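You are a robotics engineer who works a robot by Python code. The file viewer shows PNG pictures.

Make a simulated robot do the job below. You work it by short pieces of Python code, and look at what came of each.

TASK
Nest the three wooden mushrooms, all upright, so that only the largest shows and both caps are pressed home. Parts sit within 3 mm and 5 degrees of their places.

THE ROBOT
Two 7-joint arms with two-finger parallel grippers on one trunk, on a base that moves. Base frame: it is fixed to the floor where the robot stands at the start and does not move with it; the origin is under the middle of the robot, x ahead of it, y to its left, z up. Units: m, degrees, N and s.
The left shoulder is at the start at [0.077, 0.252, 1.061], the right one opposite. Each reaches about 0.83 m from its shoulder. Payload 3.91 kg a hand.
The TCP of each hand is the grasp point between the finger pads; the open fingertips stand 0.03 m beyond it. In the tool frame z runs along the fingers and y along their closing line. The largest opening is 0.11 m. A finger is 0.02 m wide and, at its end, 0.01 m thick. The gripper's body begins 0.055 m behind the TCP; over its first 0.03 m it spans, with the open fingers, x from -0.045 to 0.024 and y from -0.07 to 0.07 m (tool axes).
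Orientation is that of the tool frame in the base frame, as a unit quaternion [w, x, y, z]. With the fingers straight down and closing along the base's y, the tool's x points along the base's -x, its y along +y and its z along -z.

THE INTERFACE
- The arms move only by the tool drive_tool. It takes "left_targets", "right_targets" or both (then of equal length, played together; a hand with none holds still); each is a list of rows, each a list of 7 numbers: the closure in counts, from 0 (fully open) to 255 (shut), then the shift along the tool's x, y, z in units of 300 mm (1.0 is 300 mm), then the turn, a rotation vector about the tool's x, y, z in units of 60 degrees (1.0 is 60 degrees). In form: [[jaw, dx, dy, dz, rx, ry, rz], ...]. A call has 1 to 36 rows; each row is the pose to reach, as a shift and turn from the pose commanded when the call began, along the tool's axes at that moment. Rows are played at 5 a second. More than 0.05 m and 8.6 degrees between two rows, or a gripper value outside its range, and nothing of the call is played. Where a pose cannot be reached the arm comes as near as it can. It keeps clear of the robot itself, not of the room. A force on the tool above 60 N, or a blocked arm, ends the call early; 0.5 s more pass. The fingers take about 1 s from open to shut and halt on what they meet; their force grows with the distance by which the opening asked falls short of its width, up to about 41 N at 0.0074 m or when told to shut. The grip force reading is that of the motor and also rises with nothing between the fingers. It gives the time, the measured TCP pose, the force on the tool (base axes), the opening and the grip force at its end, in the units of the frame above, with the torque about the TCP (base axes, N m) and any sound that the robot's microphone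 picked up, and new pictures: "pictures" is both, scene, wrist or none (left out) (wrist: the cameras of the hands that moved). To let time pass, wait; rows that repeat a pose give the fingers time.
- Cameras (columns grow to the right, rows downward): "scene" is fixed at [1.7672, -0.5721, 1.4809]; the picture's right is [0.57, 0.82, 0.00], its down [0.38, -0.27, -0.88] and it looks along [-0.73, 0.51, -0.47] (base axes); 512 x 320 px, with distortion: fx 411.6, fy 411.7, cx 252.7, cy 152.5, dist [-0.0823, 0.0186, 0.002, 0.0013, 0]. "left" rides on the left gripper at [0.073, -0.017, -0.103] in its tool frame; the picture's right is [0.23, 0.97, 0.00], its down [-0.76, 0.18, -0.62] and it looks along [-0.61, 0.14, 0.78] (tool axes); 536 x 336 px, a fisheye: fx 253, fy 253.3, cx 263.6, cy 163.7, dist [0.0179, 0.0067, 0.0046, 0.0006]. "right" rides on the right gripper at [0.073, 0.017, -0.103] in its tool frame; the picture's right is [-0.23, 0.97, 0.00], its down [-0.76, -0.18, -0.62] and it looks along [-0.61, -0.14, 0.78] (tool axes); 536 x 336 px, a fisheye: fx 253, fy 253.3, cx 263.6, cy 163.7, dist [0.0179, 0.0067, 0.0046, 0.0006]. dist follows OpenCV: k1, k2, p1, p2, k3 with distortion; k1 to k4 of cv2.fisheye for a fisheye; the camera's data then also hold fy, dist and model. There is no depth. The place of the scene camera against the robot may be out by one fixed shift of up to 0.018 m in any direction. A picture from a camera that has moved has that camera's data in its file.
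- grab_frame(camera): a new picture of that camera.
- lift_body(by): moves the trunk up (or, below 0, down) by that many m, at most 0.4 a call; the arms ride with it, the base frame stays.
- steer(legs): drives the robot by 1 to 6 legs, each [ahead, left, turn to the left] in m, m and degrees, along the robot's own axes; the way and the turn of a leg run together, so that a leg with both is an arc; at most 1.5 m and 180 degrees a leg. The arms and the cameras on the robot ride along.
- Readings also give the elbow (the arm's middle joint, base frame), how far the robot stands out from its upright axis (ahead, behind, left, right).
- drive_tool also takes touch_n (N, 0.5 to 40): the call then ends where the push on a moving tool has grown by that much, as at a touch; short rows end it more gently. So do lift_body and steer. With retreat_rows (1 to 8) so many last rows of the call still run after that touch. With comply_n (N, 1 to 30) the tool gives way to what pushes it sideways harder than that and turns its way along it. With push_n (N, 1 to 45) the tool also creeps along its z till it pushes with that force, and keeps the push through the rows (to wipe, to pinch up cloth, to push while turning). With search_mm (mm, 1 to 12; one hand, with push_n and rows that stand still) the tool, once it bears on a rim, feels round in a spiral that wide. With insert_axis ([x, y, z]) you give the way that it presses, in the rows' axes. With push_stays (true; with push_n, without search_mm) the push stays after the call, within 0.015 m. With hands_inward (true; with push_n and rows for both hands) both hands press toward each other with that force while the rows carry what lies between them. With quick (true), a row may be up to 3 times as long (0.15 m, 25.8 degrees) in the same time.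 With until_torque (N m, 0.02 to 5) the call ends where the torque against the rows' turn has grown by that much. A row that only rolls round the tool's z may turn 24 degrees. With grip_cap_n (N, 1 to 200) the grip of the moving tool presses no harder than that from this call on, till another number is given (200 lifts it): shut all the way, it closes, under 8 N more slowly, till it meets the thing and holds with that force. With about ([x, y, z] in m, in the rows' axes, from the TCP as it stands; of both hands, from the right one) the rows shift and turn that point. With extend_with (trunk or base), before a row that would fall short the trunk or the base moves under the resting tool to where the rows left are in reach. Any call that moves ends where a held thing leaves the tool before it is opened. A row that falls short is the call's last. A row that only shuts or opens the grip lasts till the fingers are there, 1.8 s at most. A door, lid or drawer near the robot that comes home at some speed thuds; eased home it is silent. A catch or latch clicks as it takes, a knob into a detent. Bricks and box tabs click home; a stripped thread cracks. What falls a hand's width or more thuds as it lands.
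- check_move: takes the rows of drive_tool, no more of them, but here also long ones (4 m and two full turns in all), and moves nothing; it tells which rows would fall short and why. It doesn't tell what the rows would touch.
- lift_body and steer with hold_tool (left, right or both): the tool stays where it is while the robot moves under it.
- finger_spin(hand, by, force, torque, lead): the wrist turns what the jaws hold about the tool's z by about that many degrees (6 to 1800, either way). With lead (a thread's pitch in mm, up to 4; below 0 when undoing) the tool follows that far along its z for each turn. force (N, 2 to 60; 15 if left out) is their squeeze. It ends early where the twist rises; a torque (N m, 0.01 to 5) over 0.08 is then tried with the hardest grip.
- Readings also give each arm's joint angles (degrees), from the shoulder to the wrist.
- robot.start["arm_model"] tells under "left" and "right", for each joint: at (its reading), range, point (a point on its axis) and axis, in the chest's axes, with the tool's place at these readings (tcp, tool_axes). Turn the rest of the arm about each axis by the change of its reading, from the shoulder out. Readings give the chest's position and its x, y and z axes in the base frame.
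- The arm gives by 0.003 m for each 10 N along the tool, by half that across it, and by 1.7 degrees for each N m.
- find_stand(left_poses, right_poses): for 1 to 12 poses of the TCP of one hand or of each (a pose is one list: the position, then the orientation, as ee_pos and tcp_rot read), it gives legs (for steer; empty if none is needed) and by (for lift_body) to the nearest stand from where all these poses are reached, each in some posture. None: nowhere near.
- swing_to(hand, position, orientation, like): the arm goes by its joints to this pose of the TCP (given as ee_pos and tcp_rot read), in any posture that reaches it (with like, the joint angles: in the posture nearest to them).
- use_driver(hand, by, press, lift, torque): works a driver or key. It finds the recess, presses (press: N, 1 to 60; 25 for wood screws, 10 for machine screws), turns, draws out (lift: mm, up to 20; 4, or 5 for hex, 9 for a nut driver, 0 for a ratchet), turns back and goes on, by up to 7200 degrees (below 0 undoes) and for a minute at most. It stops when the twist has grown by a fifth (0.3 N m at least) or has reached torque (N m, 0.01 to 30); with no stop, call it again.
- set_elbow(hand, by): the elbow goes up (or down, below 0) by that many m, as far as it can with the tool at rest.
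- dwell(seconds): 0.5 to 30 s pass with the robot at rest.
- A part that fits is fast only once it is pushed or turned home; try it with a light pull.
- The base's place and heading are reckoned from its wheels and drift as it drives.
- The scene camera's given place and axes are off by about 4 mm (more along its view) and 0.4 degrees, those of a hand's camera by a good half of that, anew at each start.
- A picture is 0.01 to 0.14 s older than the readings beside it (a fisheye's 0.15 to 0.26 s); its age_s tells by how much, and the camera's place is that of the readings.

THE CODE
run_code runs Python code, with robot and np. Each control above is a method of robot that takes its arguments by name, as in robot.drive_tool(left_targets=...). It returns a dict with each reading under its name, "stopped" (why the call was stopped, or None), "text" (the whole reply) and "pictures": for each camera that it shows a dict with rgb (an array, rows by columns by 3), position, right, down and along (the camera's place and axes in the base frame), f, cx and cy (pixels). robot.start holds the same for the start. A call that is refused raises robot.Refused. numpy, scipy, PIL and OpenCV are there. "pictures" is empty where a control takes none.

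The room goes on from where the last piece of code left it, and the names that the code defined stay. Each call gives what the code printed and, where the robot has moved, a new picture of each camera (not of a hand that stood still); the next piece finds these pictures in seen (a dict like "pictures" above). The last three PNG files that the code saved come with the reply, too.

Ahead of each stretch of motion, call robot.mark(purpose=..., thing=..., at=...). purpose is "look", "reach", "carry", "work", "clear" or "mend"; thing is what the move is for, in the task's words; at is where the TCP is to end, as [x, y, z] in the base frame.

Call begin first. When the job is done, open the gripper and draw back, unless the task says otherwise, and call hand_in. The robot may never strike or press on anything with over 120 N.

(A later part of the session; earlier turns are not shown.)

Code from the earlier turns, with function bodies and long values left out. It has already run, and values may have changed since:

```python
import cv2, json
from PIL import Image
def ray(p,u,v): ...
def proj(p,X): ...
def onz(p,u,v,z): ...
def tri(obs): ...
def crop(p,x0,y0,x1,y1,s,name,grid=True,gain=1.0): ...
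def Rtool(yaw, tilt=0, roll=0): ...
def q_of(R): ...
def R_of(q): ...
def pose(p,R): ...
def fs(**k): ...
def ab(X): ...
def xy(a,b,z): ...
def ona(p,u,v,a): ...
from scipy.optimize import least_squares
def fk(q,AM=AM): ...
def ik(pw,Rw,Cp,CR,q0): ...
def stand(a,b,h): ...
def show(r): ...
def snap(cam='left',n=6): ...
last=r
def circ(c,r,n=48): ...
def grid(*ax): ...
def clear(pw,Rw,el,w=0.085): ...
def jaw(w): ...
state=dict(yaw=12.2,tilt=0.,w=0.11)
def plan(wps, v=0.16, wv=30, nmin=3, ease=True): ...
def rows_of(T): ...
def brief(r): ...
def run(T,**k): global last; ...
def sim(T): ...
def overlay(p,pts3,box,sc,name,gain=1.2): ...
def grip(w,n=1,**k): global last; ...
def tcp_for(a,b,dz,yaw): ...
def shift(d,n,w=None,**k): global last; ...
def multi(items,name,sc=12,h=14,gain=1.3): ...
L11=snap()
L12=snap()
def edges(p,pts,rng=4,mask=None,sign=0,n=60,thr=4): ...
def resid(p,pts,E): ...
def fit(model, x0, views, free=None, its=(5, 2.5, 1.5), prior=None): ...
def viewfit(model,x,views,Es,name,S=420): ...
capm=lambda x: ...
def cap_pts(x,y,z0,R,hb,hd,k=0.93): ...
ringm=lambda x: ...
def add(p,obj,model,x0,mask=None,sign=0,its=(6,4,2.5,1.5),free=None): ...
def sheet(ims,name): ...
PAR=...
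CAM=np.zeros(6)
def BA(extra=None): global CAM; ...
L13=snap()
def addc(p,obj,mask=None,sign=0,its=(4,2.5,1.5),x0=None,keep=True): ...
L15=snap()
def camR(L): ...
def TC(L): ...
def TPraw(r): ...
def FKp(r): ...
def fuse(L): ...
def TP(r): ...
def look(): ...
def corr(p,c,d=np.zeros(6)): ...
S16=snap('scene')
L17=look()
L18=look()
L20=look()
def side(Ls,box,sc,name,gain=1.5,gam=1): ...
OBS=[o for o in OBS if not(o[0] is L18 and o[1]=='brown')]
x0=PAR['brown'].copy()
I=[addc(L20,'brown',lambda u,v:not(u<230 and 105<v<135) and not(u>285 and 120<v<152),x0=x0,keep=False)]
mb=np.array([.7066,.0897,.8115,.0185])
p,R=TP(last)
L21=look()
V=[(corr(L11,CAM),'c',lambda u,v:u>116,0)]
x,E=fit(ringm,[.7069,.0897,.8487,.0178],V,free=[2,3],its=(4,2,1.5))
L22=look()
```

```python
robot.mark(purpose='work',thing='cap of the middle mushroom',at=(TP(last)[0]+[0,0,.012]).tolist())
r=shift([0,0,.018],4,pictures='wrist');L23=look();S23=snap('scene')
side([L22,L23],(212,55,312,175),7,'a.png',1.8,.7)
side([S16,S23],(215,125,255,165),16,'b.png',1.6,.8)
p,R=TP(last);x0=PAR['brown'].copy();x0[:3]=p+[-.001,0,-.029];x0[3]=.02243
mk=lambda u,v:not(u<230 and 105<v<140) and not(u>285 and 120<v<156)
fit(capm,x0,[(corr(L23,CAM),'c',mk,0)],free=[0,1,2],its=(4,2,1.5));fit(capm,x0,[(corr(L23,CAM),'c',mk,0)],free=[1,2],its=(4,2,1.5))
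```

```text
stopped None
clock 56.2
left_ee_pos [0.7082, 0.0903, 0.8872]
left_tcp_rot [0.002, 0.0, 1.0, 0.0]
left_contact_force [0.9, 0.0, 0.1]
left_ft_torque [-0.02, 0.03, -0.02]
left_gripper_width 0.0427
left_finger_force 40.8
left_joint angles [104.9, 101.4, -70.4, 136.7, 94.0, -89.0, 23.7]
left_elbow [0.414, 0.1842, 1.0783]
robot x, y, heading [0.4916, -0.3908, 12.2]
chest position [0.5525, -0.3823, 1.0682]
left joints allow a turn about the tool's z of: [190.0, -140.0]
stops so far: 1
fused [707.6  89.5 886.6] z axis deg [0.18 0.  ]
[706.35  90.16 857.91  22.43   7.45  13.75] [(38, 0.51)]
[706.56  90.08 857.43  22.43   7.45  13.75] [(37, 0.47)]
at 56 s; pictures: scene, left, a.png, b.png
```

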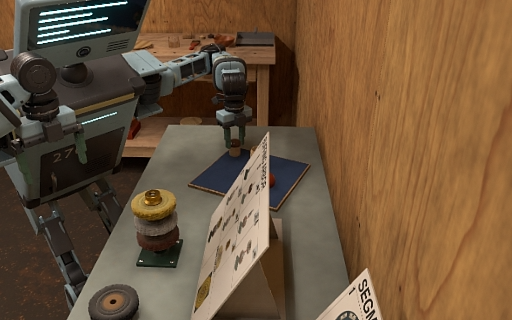

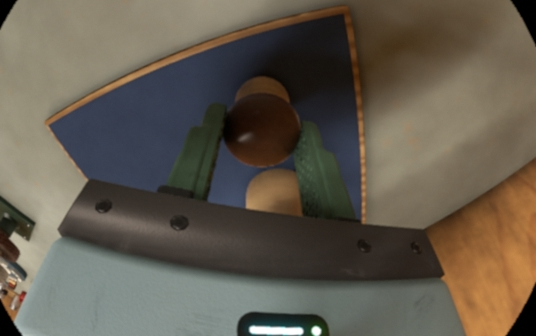

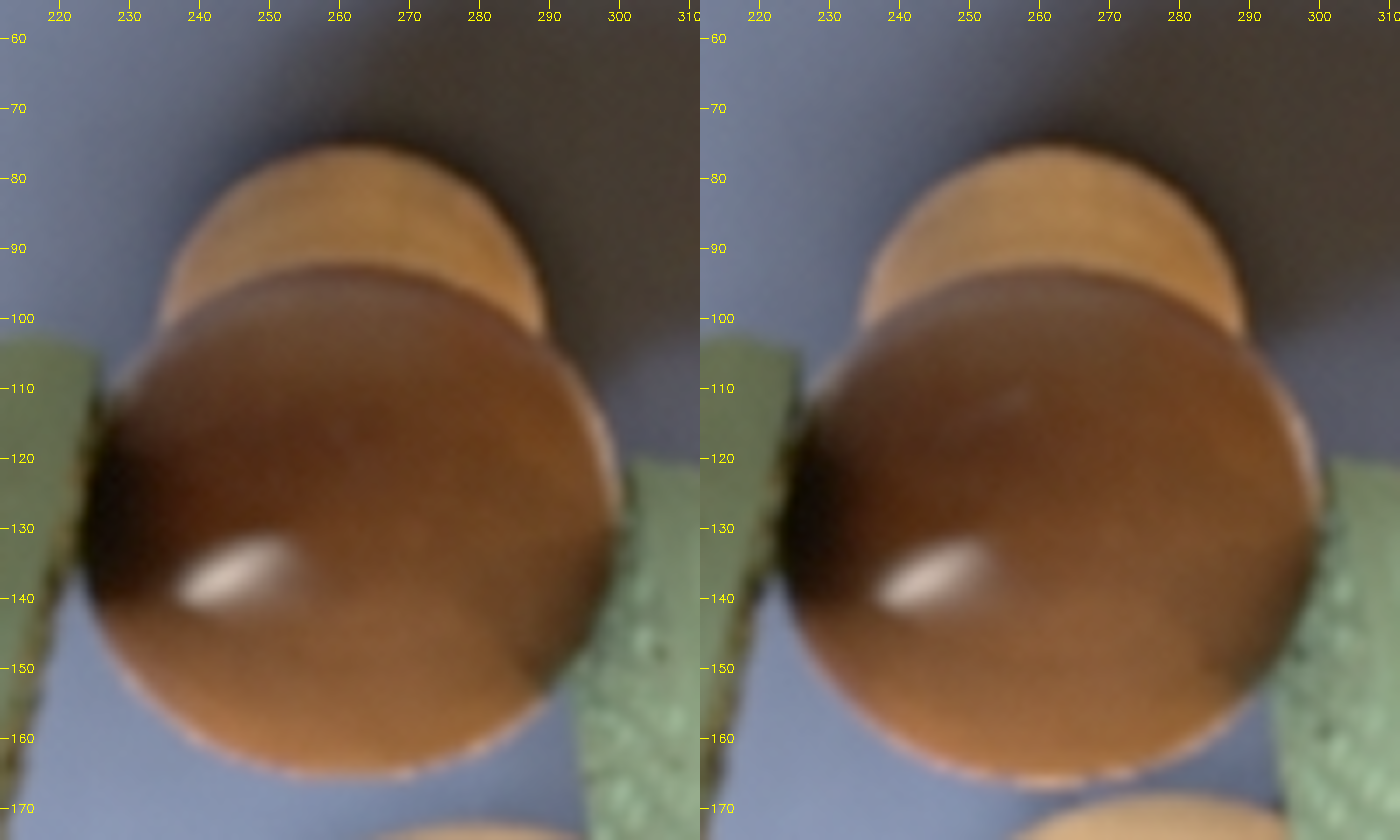

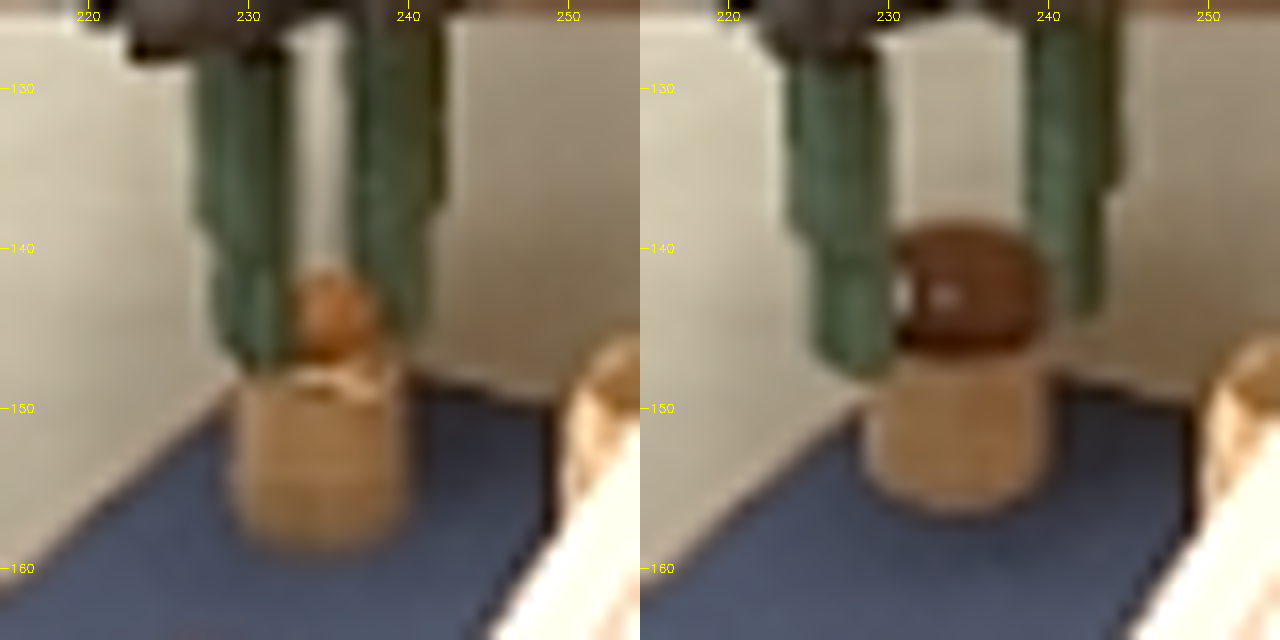

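```python
p,R=TP(last);LD=np.array([PAR['Lin'][0]+.0011,PAR['Lin'][1]-.0003,0])
T=plan([(p+[.003,.001,.03],0,0,0),(p+[.028,.011,.066],0,0,0),(LD+[-.018,-.007,.961],0,0,0),(LD+[0,0,.947],0,0,0)],v=0.09)
c=robot.check_move(left_targets=rows_of(T))['text'];print(c);assert 'every row' in c
print([(round(np.linalg.norm(t[:2]-LD[:2])*1000),round((t[2]-.067-.8714)*1000)) for t in T])
robot.mark(purpose='carry',thing='middle mushroom',at=(LD+[0,0,.902]).tolist())
r=run(T,pictures='wrist');L24=look()
side([L23,L24],(202,35,322,175),6,'a.png',1.6,.7)
```

```text
every row is in reach
[(99, -48), (98, -39), (97, -27), (92, -11), (83, 3), (70, 14), (53, 19), (37, 21), (20, 23), (9, 18), (3, 12), (0, 9)]
stopped None
clock 58.9
left_ee_pos [0.7994, 0.1233, 0.9467]
left_tcp_rot [0.001, 0.0, 1.0, 0.0]
left_contact_force [-0.3, 0.1, -0.3]
left_ft_torque [-0.01, -0.01, 0.02]
left_gripper_width 0.0427
left_finger_force 41.1
left_joint angles [107.0, 83.2, -59.2, 116.1, 95.3, -104.6, 21.0]
left_elbow [0.5129, 0.2045, 1.0543]
robot x, y, heading [0.4916, -0.3908, 12.2]
chest position [0.5526, -0.3822, 1.0682]
left joints allow a turn about the tool's z of: [190.0, -150.0]
stops so far: 1
err mm [-0.4 -2.1 -0.3]
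fused [800.  123.8 945.9] z axis deg [0.09 0.02]
at 59 s; pictures: scene, left, a.png
```

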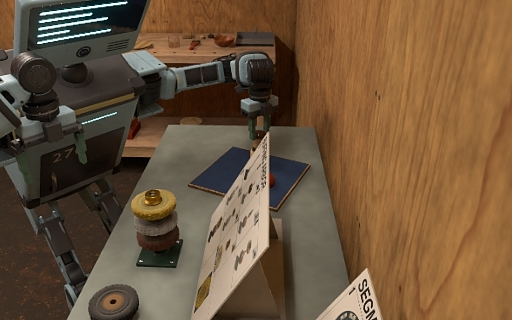

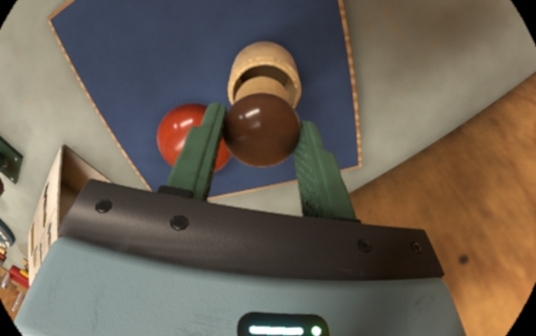

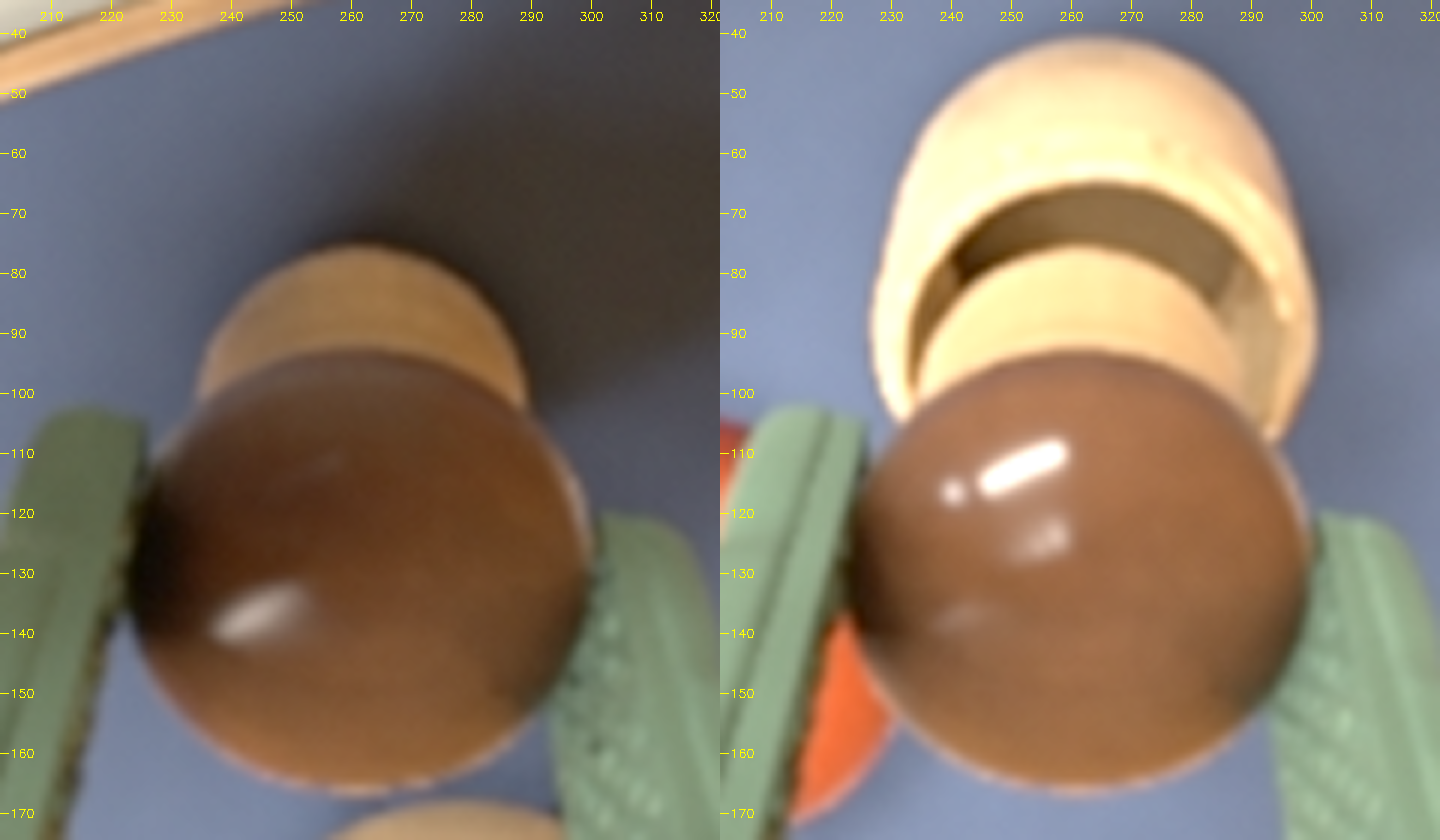

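```python
p,R=TP(last);x0=PAR['brown'].copy();x0[:3]=p+[-.001,0,-.029];x0[3]=.02243
I=[addc(L24,'brown',mk,x0=x0,keep=False),addc(L24,'Lin',lambda u,v:v<99,1),addc(L24,'red',lambda u,v:(u<200 and v<162) or (212<u<228 and v>158))]
sheet(I,'a.png')
# floor of the large bore from L12/L13
for L in (L12,L13):
    c=proj(corr(L,CAM),[.7987,.1257,.816])[0]
    V=[(corr(L,CAM),'c',lambda u,v:u<c[0]-10 and v>c[1]-15,0)];x,E=fit(ringm,[.7987,.1257,.816,.024],V,free=[2],its=(5,3));viewfit(ringm,x,V,E,'b.png')
```

```text
[798.78 124.02 916.9   22.15   7.45  13.75] [(39, 0.47)]
  in tool [ 1.3  0.2 29. ]
[798.51 125.75 871.42  23.47] [(35, 0.26)]
  in tool [ 1.6  1.9 74.5]
[889.69  68.5  810.08  44.21   8.44  27.51] [(28, 0.27)]
  in tool [-89.4 -55.4 135.9]
[798.7  125.7  817.83  24.  ] [(13, 0.41)]
[798.7 125.7 816.6  24. ] [(11, 0.87)]
at 59 s; pictures: a.png, b.png
```

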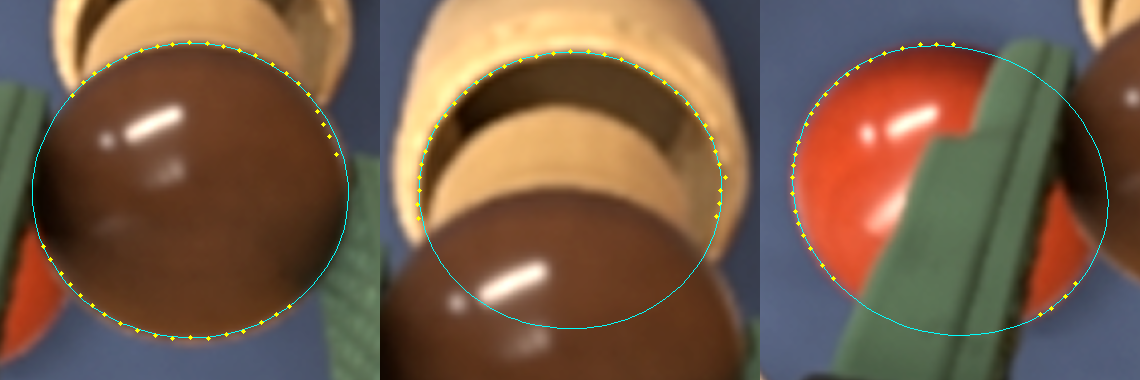

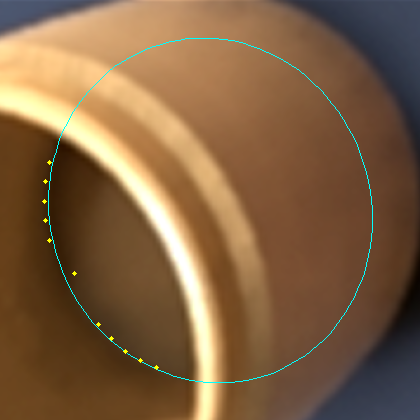

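```python
p,R=TP(last);tg=p+[-.0001,.0013,-.0436]
robot.mark(purpose='carry',thing='middle mushroom',at=tg.tolist())
r=run(plan([(tg+[0,0,.03],0,0,0),(tg,0,0,0)],v=0.045),pictures='wrist');L25=look()
side([L24,L25],(202,35,322,175),6,'a.png',1.2,.8)
p,R=TP(last);x0=PAR['brown'].copy();x0[:3]=p+[-.001,0,-.029];x0[3]=.02243
sheet([addc(L25,'brown',mk,x0=x0,keep=False,its=(2,1.5)),addc(L25,'Lin',lambda u,v:v<104 or (u>280 and v<116),1,keep=False,its=(3,2))],'b.png')
```

```text
stopped None
clock 60.8
left_ee_pos [0.7999, 0.1262, 0.9023]
left_tcp_rot [0.001, 0.0, 1.0, 0.0]
left_contact_force [0.2, -0.2, -0.1]
left_ft_torque [-0.03, -0.01, 0.01]
left_gripper_width 0.0427
left_finger_force 41.2
left_joint angles [101.7, 84.9, -61.9, 117.3, 91.8, -97.4, 20.0]
left_elbow [0.5034, 0.2, 1.0534]
robot x, y, heading [0.4916, -0.3908, 12.2]
chest position [0.5526, -0.3822, 1.0682]
left joints allow a turn about the tool's z of: [190.0, -150.0]
stops so far: 1
err mm [-0.   1.1 -0. ]
fused [799.3 125.9 902.2] z axis deg [ 0.07 -0.02]
[797.68 126.21 873.15  22.58   7.45  13.75] [(36, 0.53)]
  in tool [ 1.7  0.3 29. ]
[797.78 125.63 871.42  23.88] [(23, 0.3)]
  in tool [ 1.6 -0.3 30.7]
at 61 s; pictures: scene, left, a.png, b.png
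```

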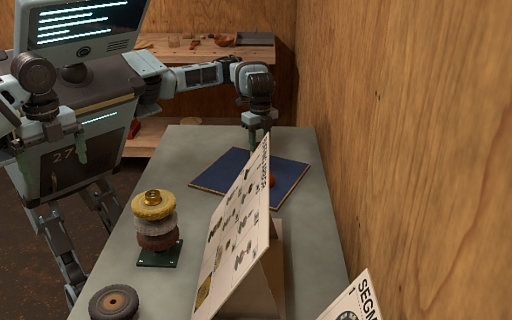

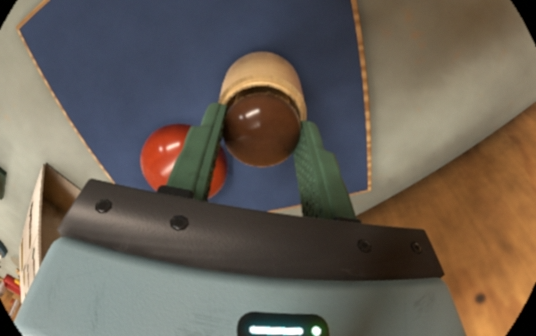

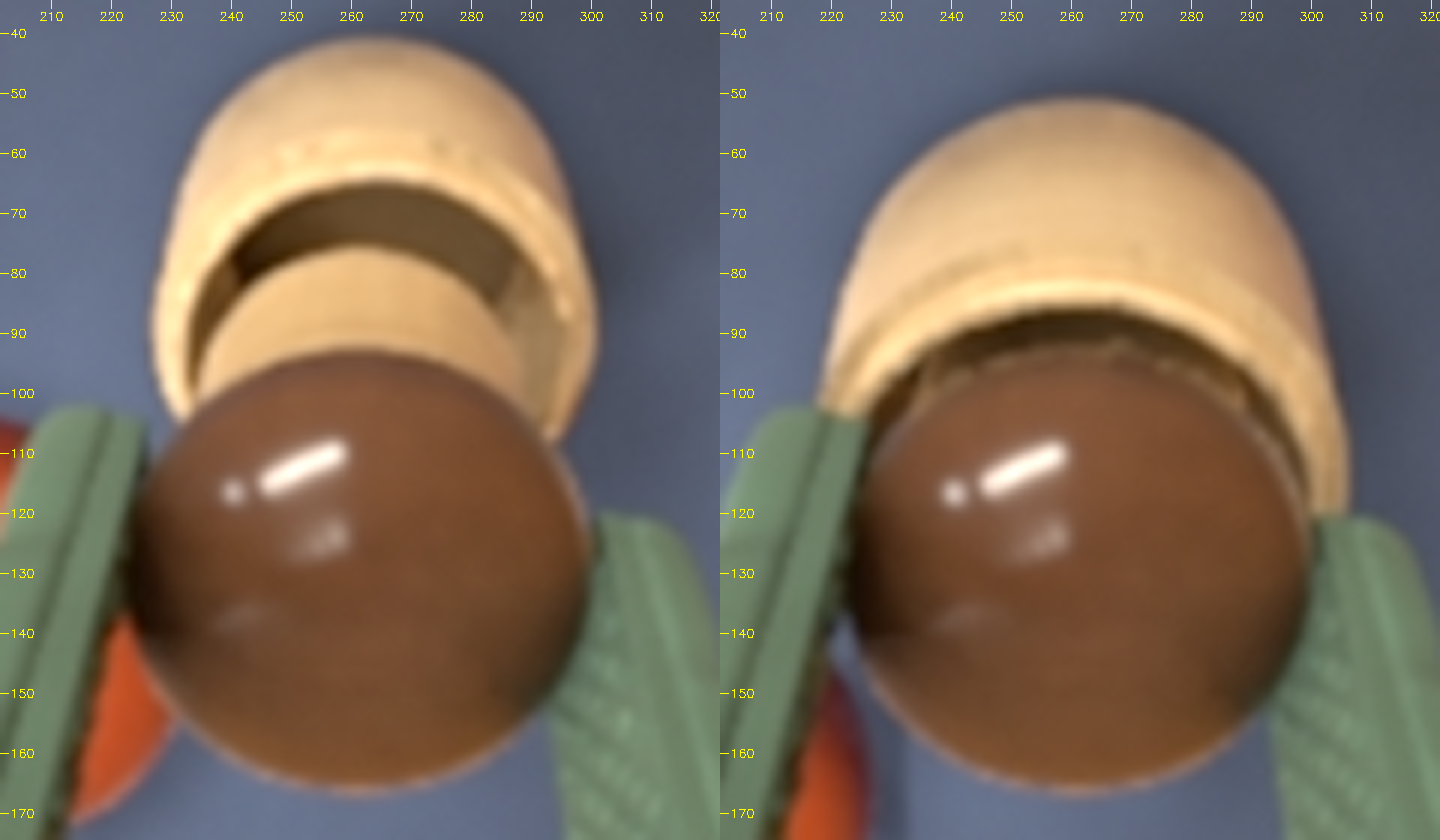

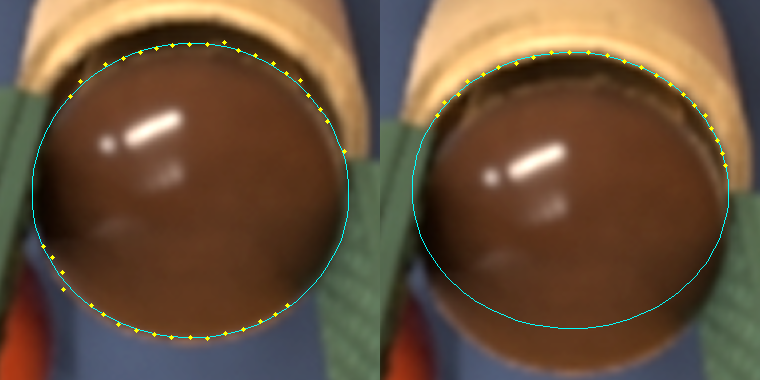

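```python
robot.mark(purpose='clear',thing='middle mushroom',at=TP(last)[0].tolist())
r=robot.drive_tool(left_targets=[[jaw(w),0,0,0,0,0,0] for w in(.040,.0455,.049,.058)],pictures='wrist');last=r;state['w']=.058;brief(r)
L26=look()
side([L25,L26],(202,35,322,175),6,'a.png',1.2,.8)
x0=PAR['brown'].copy();x0[:4]=[.798,.1257,.855,.0222]
I=[addc(L26,'Lin',None,1,its=(3,2))]
V=[(corr(L26,CAM),'c',lambda u,v:v>108,0)];x,E=fit(capm,x0,V,free=[1,2],its=(4,2,1.5));viewfit(capm,x,V,E,'/tmp/t.bmp',S=380);I.append(np.array(Image.open('/tmp/t.bmp')))
sheet(I,'b.png')
```

```text
stopped None
clock 62.2
left_ee_pos [0.8004, 0.1261, 0.9021]
left_tcp_rot [-0.001, 0.0, 1.0, 0.002]
left_contact_force [-0.2, -0.6, 0.6]
left_ft_torque [0.0, -0.02, -0.03]
left_gripper_width 0.0579
left_finger_force 0.0
left_joint angles [101.7, 84.5, -61.9, 117.2, 91.6, -97.8, 20.2]
left_elbow [0.5083, 0.203, 1.0511]
robot x, y, heading [0.4916, -0.3908, 12.2]
chest position [0.5526, -0.3822, 1.0682]
left joints allow a turn about the tool's z of: [190.0, -150.0]
stops so far: 1
fused [800.3 125.8 901.4] z axis deg [-0.17  0.25]
[798.08 125.53 871.42  23.51] [(60, 0.12)]
  in tool [ 2.1 -0.4 29.9]
[798.   125.73 853.82  22.2    7.45  13.75] [(30, 0.57)]
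at 62 s; pictures: scene, left, a.png, b.png
```

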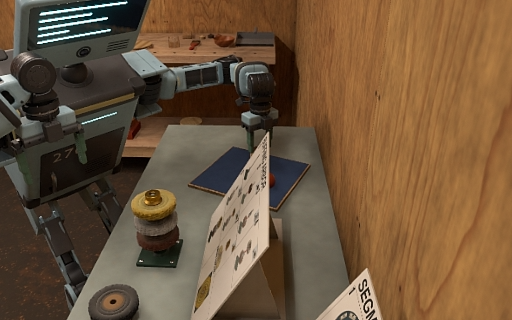

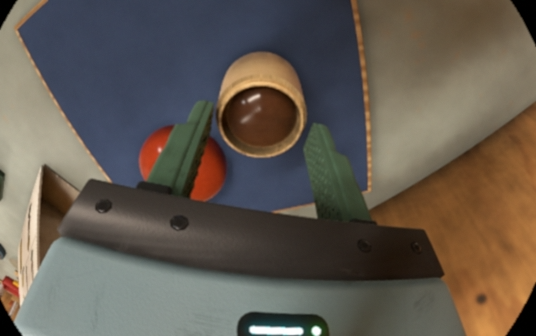

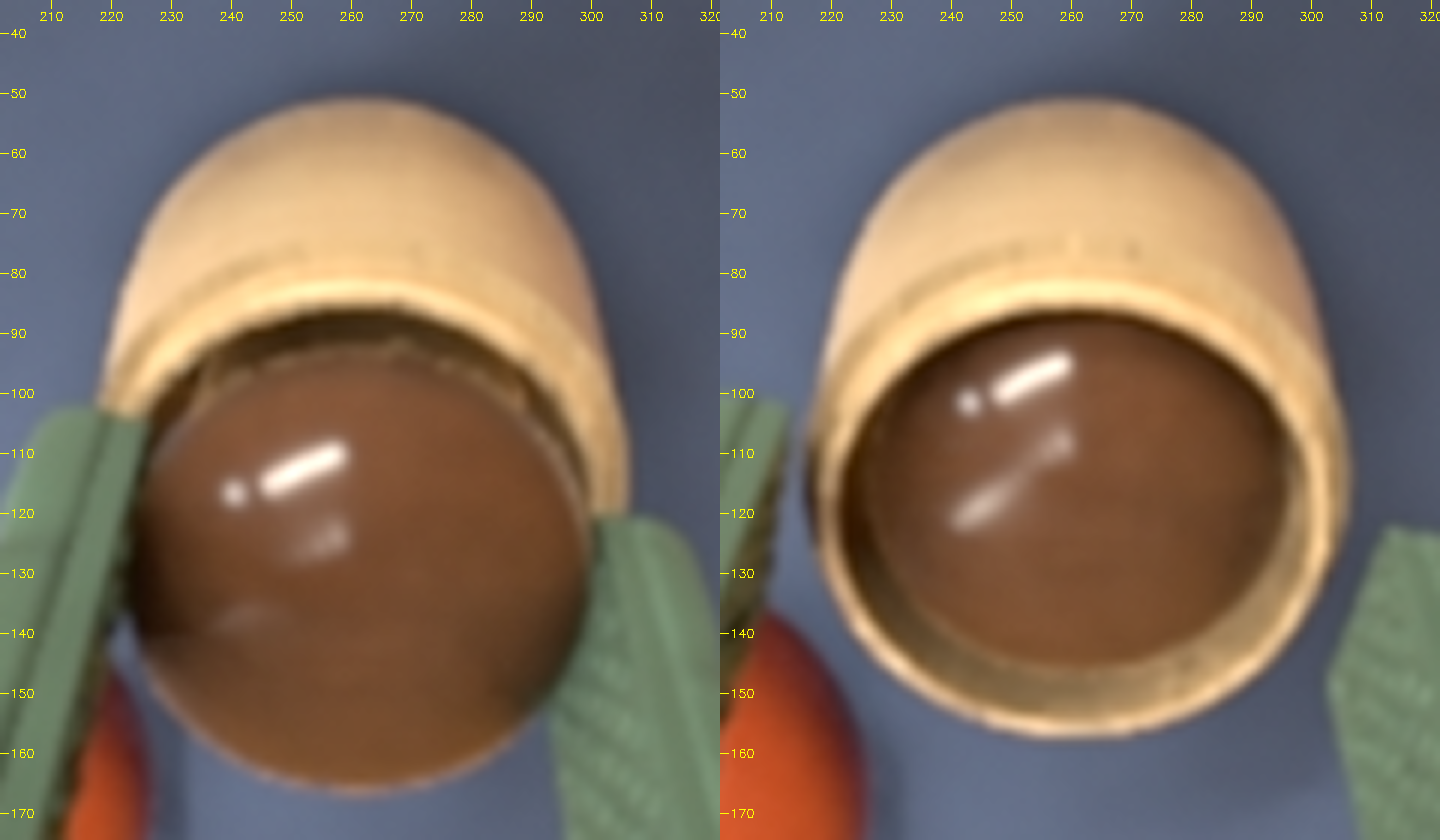

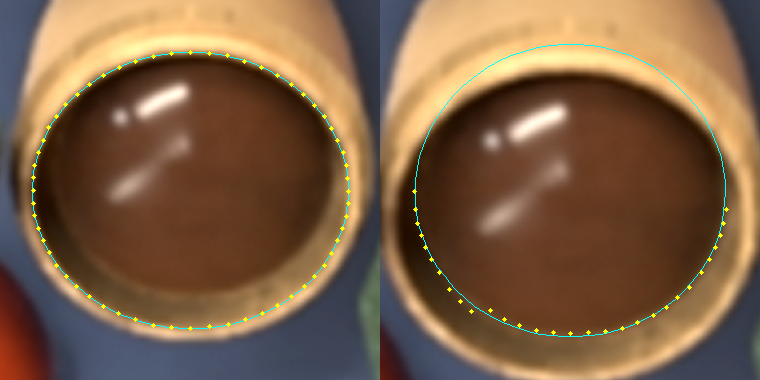

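```python
p,R=TP(last);tg=np.array([.8900,.0682,.8438])
T=plan([(p+[.003,-.001,.015],0,0,.075),((p+tg)/2*[1,1,0]+[0,0,.92],0,0,.11),(tg+[-.004,.003,.052],0,0,.11),(tg+[0,0,.028],0,0,.11),(tg,0,0,.11)],v=0.10)
c=robot.check_move(left_targets=rows_of(T))['text'];print(c);assert 'every row' in c
robot.mark(purpose='reach',thing='cap of the largest mushroom',at=tg.tolist())
r=run(T,pictures='wrist');L27=look()
sheet([addc(L27,'red',lambda u,v:v<196)],'b.png')
```

```text
every row is in reach
stopped None
clock 64.9
left_ee_pos [0.8891, 0.0688, 0.846]
left_tcp_rot [0.001, 0.001, 1.0, -0.001]
left_contact_force [1.1, -0.3, -0.2]
left_ft_torque [-0.02, -0.01, 0.04]
left_gripper_width 0.1098
left_finger_force 0.0
left_joint angles [101.6, 66.1, -68.0, 108.2, 83.1, -95.1, 27.9]
left_elbow [0.6049, 0.1873, 1.009]
robot x, y, heading [0.4916, -0.3908, 12.2]
chest position [0.5526, -0.3821, 1.0677]
left joints allow a turn about the tool's z of: [200.0, -140.0]
stops so far: 1
err mm [-0.9  0.6  2.2]
fused [888.9  68.8 845.2] z axis deg [ 0.08 -0.12]
[887.91  67.18 810.08  43.28   8.44  27.51] [(60, 0.48)]
  in tool [ 1.1 -1.5 35.1]
at 65 s; pictures: scene, left, b.png
```

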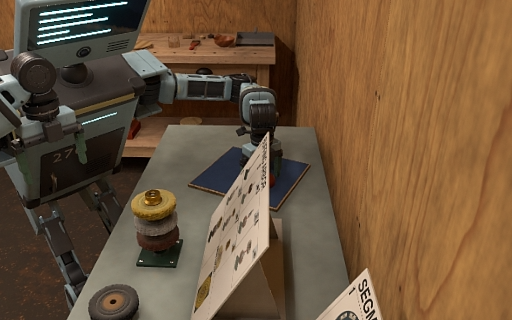

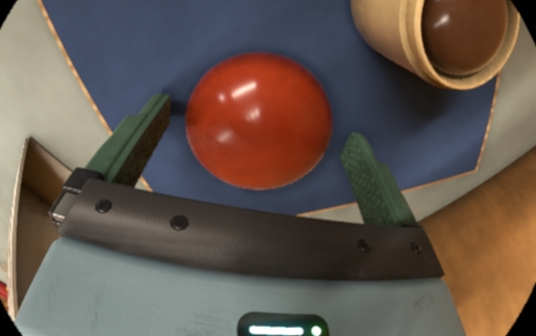

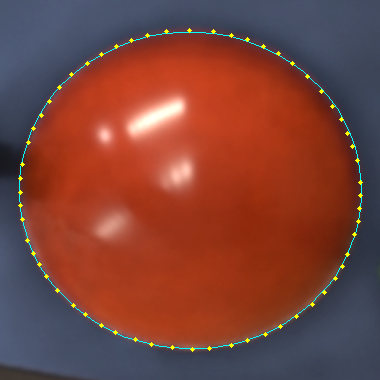

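```python
r=robot.drive_tool(left_targets=[[jaw(.098),0,-.001/.3,.0017/.3,0,0,0],[255,0,-.001/.3,.0017/.3,0,0,0]],grip_cap_n=38,pictures='wrist');last=r;state['w']=0;brief(r)
L28=look();assert 0.08<r['left_gripper_width']<0.092
p,R=TP(last);zr=p[2]
mr=lambda u,v:not(u<192 and 95<v<135) and not(u>322 and 120<v<160)
x,E=fit(capm,PAR['red'],[(corr(L28,CAM),'c',mr,0)],free=[0,1,3],its=(6,3,1.5));offr=x[:3]-p;print(offr)
LD=np.array([.7983-offr[0],.1256-offr[1],0])
T=plan([(p+[0,0,.035],0,0,0),(p+[-.008,.005,.07],0,0,0),(p+[-.04,.025,.084],0,0,0),(LD+[.012,-.007,zr+.082],0,0,0),(LD+[0,0,zr+.0609+.007],0,0,0)],v=0.09)
c=robot.check_move(left_targets=rows_of(T))['text'];print(c);assert 'every row' in c
print([(round(np.linalg.norm(t[:2]-LD[:2])*1000),round((t[2]-zr-.0609)*1000)) for t in T]);assert np.abs(offr[:2]).max()<.004
robot.mark(purpose='carry',thing='cap of the largest mushroom',at=(LD+[0,0,zr+.054]).tolist())
r=run(T,pictures='wrist');L29=look()
side([L28,L29],(175,25,350,205),5,'a.png',1.2,.8)
```

```text
stopped None
clock 66.0
left_ee_pos [0.8899, 0.0669, 0.8452]
left_tcp_rot [-0.001, 0.0, 1.0, -0.004]
left_contact_force [-0.3, 0.1, 1.2]
left_ft_torque [-0.02, -0.01, -0.01]
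left_gripper_width 0.087
left_finger_force 41.0
left_joint angles [101.5, 65.9, -67.9, 107.9, 83.3, -95.0, 27.9]
left_elbow [0.6057, 0.1845, 1.0124]
robot x, y, heading [0.4916, -0.3908, 12.2]
chest position [0.5526, -0.3822, 1.0677]
left joints allow a turn about the tool's z of: [200.0, -140.0]
stops so far: 1
fused [889.8  66.8 844.2] z axis deg [-0.12 -0.51]
[890.39  66.66 810.08  44.45   8.44  27.51] [(46, 0.57)]
[ 0.00056096 -0.00010701 -0.03410353]
every row is in reach
[(109, -57), (109, -49), (109, -36), (109, -20), (106, -4), (98, 11), (84, 19), (68, 23), (51, 23), (35, 23), (18, 22), (7, 17), (2, 10), (0, 7)]
stopped None
clock 69.1
left_ee_pos [0.7974, 0.1267, 0.9113]
left_tcp_rot [-0.001, 0.001, 1.0, 0.001]
left_contact_force [0.7, 0.5, -0.2]
left_ft_torque [0.03, -0.05, -0.03]
left_gripper_width 0.087
left_finger_force 40.8
left_joint angles [105.3, 84.9, -63.8, 117.3, 92.7, -98.9, 20.0]
left_elbow [0.5038, 0.1992, 1.0537]
robot x, y, heading [0.4916, -0.3908, 12.2]
chest position [0.5516, -0.3812, 1.0683]
left joints allow a turn about the tool's z of: [190.0, -150.0]
stops so far: 1
err mm [-0.3  1.  -0.8]
fused [797.4 126.5 911.1] z axis deg [-0.14  0.14]
at 69 s; pictures: scene, left, a.png
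```

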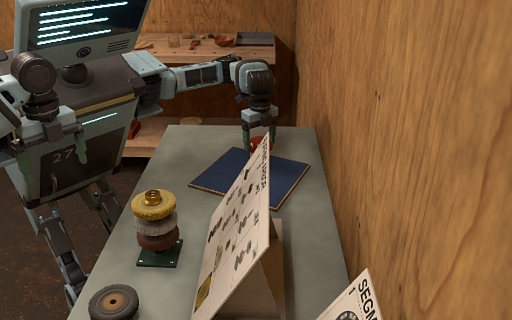

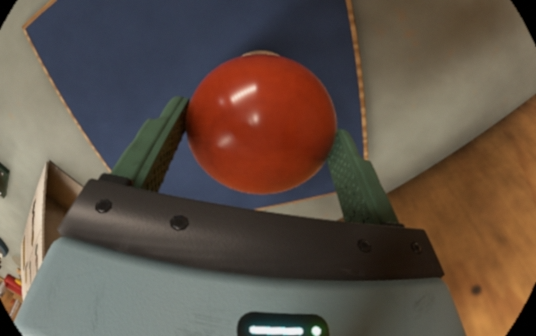

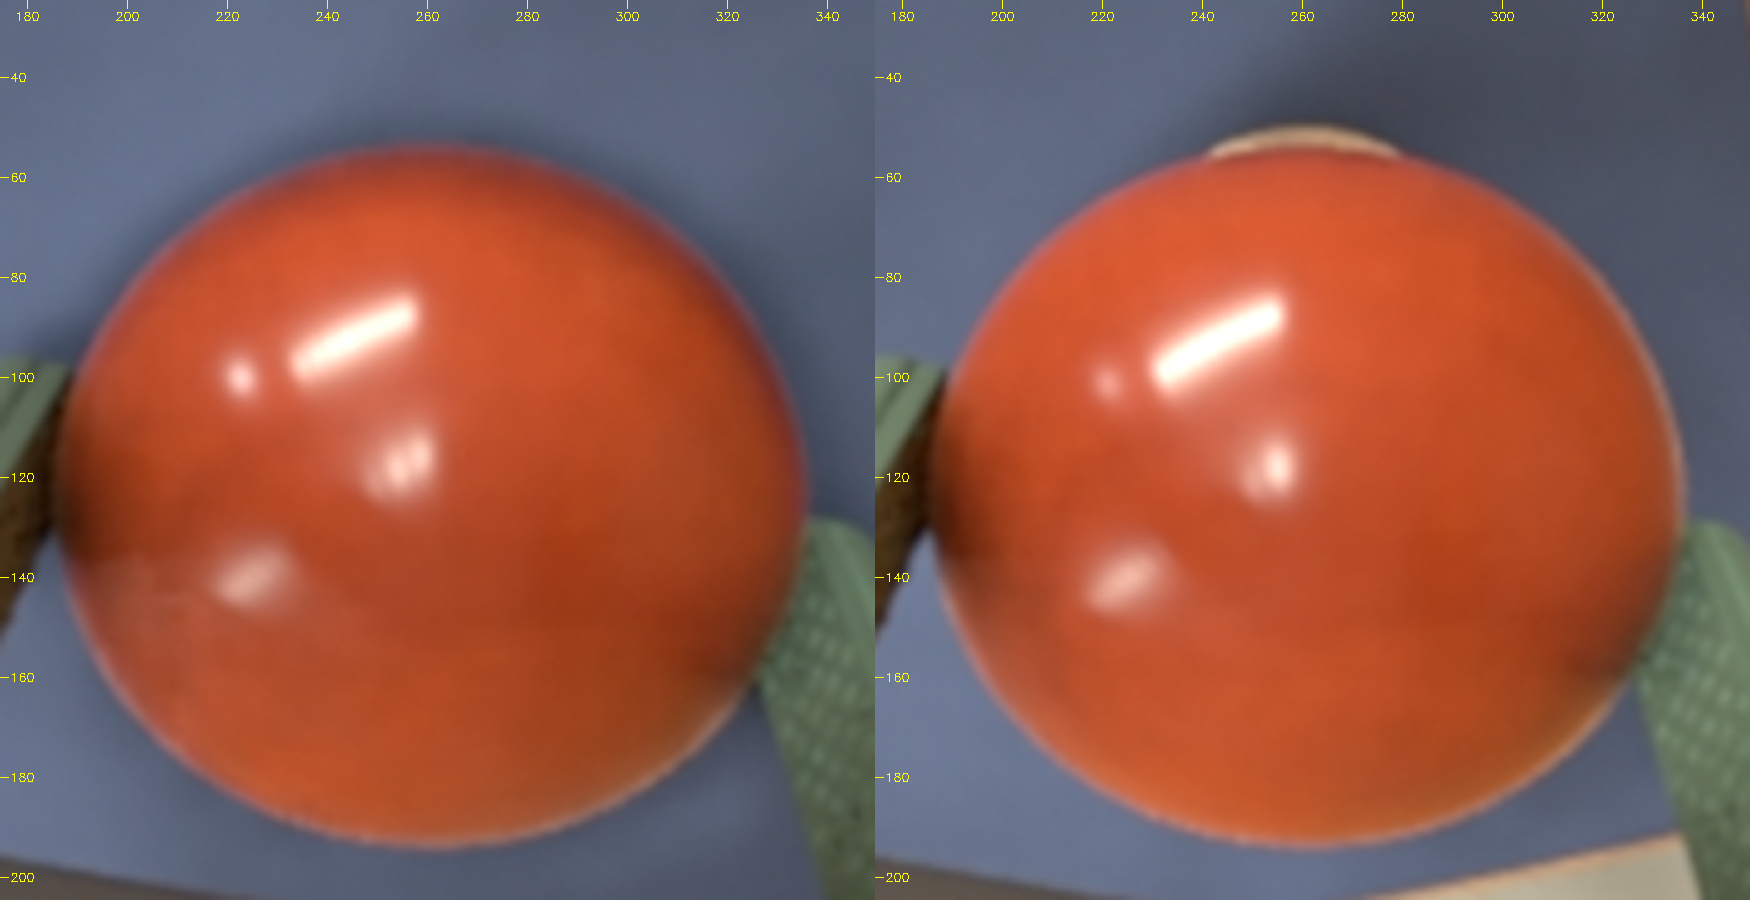

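```python
p,R=TP(last);x0=PAR['red'].copy();x0[:3]=p+offr
print('cap');xc,E=fit(capm,x0,[(corr(L29,CAM),'c',mr,0)],free=[0,1,3],its=(4,2,1.5))
fit(capm,x0,[(corr(L29,CAM),'c',mr,0)],free=[0,1,3,4,5],its=(4,2,1.5))
print('base');lb=np.array([.7981,.1255,.8115,.030])
xb26,E=fit(ringm,lb,[(corr(L26,CAM),'c',lambda u,v:v<62,0)],free=[1,3],its=(4,2));lb[3]=xb26[3]
for L in(L24,L26,L29): fit(ringm,lb,[(corr(L,CAM),'c',lambda u,v:247<u<275 and v<60,-1)],free=[0,1],its=(2.5,1.5))
# mat border as reference: warp L26 into L29 through the mat plane and register
def plane_img(L,xs,ys,z=.8105):
    G=np.stack([*np.meshgrid(xs,ys),np.full((len(ys),len(xs)),z)],-1).reshape(-1,3);uv=proj(corr(L,CAM),G).reshape(len(ys),len(xs),2).astype(np.float32)
    im=cv2.remap(L['rgbf'].astype(np.float32),uv[...,0],uv[...,1],cv2.INTER_CUBIC);return im[...,0]/im.sum(-1)
for c,h in(((.778,-.108),.016),((.80,.222),.02),((.86,-.068),.02)):
    xs_=np.arange(c[0]-h,c[0]+h,.00025);ys_=np.arange(c[1]-h,c[1]+h,.00025);A_=plane_img(L26,xs_,ys_)
    r_=least_squares(lambda d:np.r_[(plane_img(L29,xs_+(d[0]-10)/1000,ys_+(d[1]-10)/1000)-A_+d[2]-10).ravel(),.1*(d[:2]-10)],[10,10,10],diff_step=.02);print(c,(r_.x-10).round(2))
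```

```text
cap
[797.74 127.07 876.95  44.61   8.44  27.51] [(46, 0.46)]
[793.98 126.26 876.95  42.07  14.63  27.37] [(45, 0.39)]
base
[798.1  125.48 811.5   28.85] [(15, 0.16)]
[798.5  125.76 811.5   28.85] [(9, 0.06)]
[798.15 125.53 811.5   28.85] [(7, 0.06)]
[796.71 126.04 811.5   28.85] [(7, 0.04)]
(0.778, -0.108) [-1.36  1.11 -0.  ]
(0.8, 0.222) [-0.15  0.87 -0.  ]
(0.86, -0.068) [-0.91  1.36  0.  ]
at 69 s; pictures: none, as the robot has not moved
```

```python
p,R=TP(last)
robot.mark(purpose='carry',thing='cap of the largest mushroom',at=(p+[-.0005,-.0005,-.0125]).tolist())
rows=[[255,*map(float,R.T@np.array([-.0005,-.0005,-.002*(i+1)])/.3),0,0,0] for i in range(8)]
r=robot.drive_tool(left_targets=rows,touch_n=4,pictures='wrist');last=r;brief(r);L30=look()
side([L29,L30],(175,25,350,205),5,'a.png',1.2,.8)
```

```text
stopped stopped in row 8 (left hand): the force on the tool changed by as much as was asked; the commanded pose now lies on the row's line, as far along as the tool got
clock 71.3
left_ee_pos [0.7982, 0.1261, 0.9001]
left_tcp_rot [-0.001, 0.001, 1.0, 0.001]
left_contact_force [0.3, 0.0, 0.9]
left_ft_torque [-0.05, 0.06, -0.01]
left_gripper_width 0.087
left_finger_force 40.9
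left_joint angles [103.7, 85.2, -64.5, 117.8, 91.7, -96.9, 20.1]
left_elbow [0.5042, 0.1969, 1.05]
robot x, y, heading [0.4916, -0.3908, 12.2]
chest position [0.5516, -0.3813, 1.0683]
left joints allow a turn about the tool's z of: [190.0, -150.0]
stops so far: 1
stopped in row 8 (left hand): the force on the tool changed by as much as was asked; the commanded pose now lies on the row's line, as far along as the tool got
fused [797.7 125.9 899. ] z axis deg [-0.17  0.21]
at 71 s; pictures: scene, left, a.png
```

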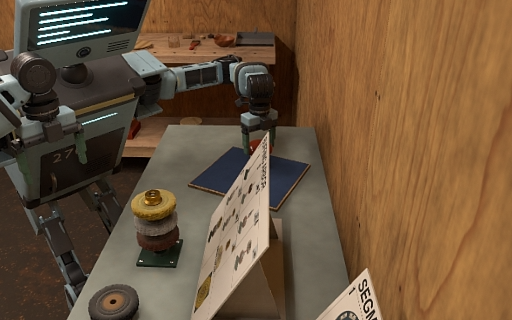

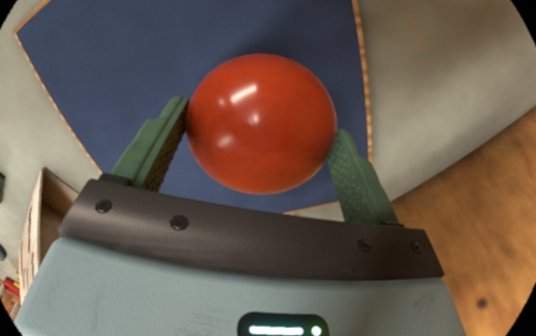

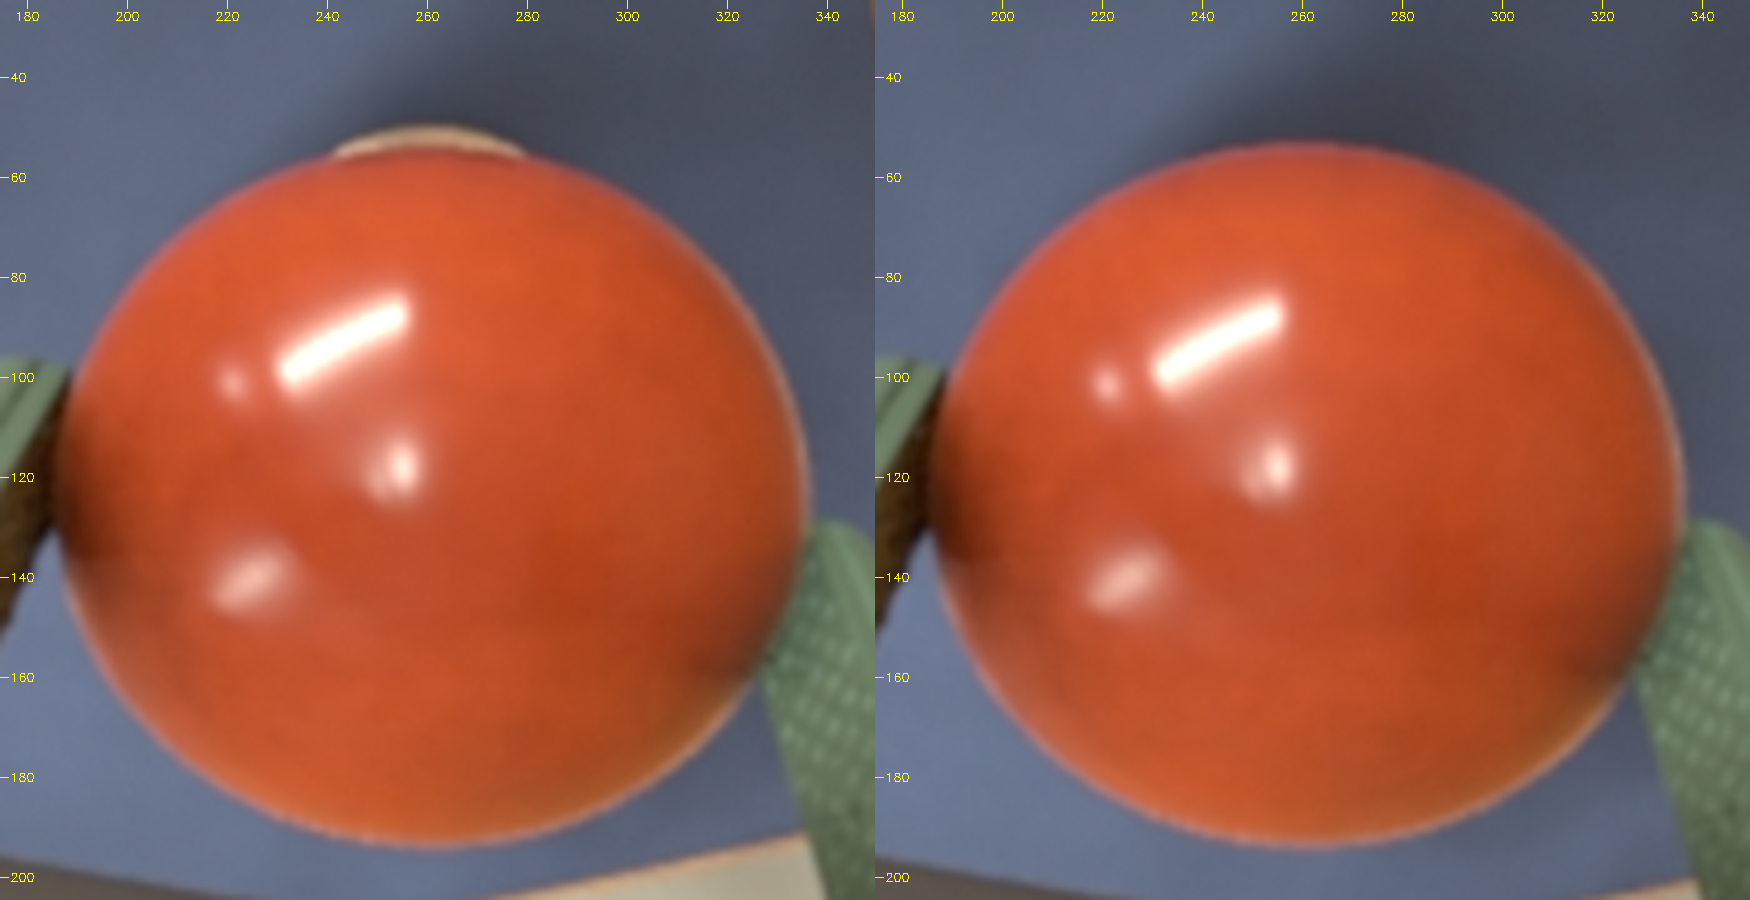

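```python
S30=snap('scene')
robot.mark(purpose='work',thing='cap of the largest mushroom',at=(TP(last)[0]-[0,0,.002]).tolist())
r=shift([0,0,0],7,push_n=24,pictures='wrist');L31=look();S31=snap('scene')
side([L30,L31],(175,25,350,205),5,'a.png',1.2,.8)
```

```text
stopped None
clock 73.0
left_ee_pos [0.798, 0.1263, 0.8923]
left_tcp_rot [0.003, -0.002, 1.0, 0.001]
left_contact_force [-0.1, 0.7, 17.1]
left_ft_torque [-0.01, -0.04, 0.07]
left_gripper_width 0.087
left_finger_force 40.6
left_joint angles [102.7, 85.5, -64.7, 117.9, 91.0, -95.4, 20.1]
left_elbow [0.4986, 0.2001, 1.0512]
robot x, y, heading [0.4916, -0.3908, 12.2]
chest position [0.5523, -0.3827, 1.0693]
left joints allow a turn about the tool's z of: [190.0, -150.0]
heard: snap
stops so far: 1
fused [797.7 125.5 892.8] z axis deg [0.32 0.21]
at 73 s; pictures: scene, left, a.png
```

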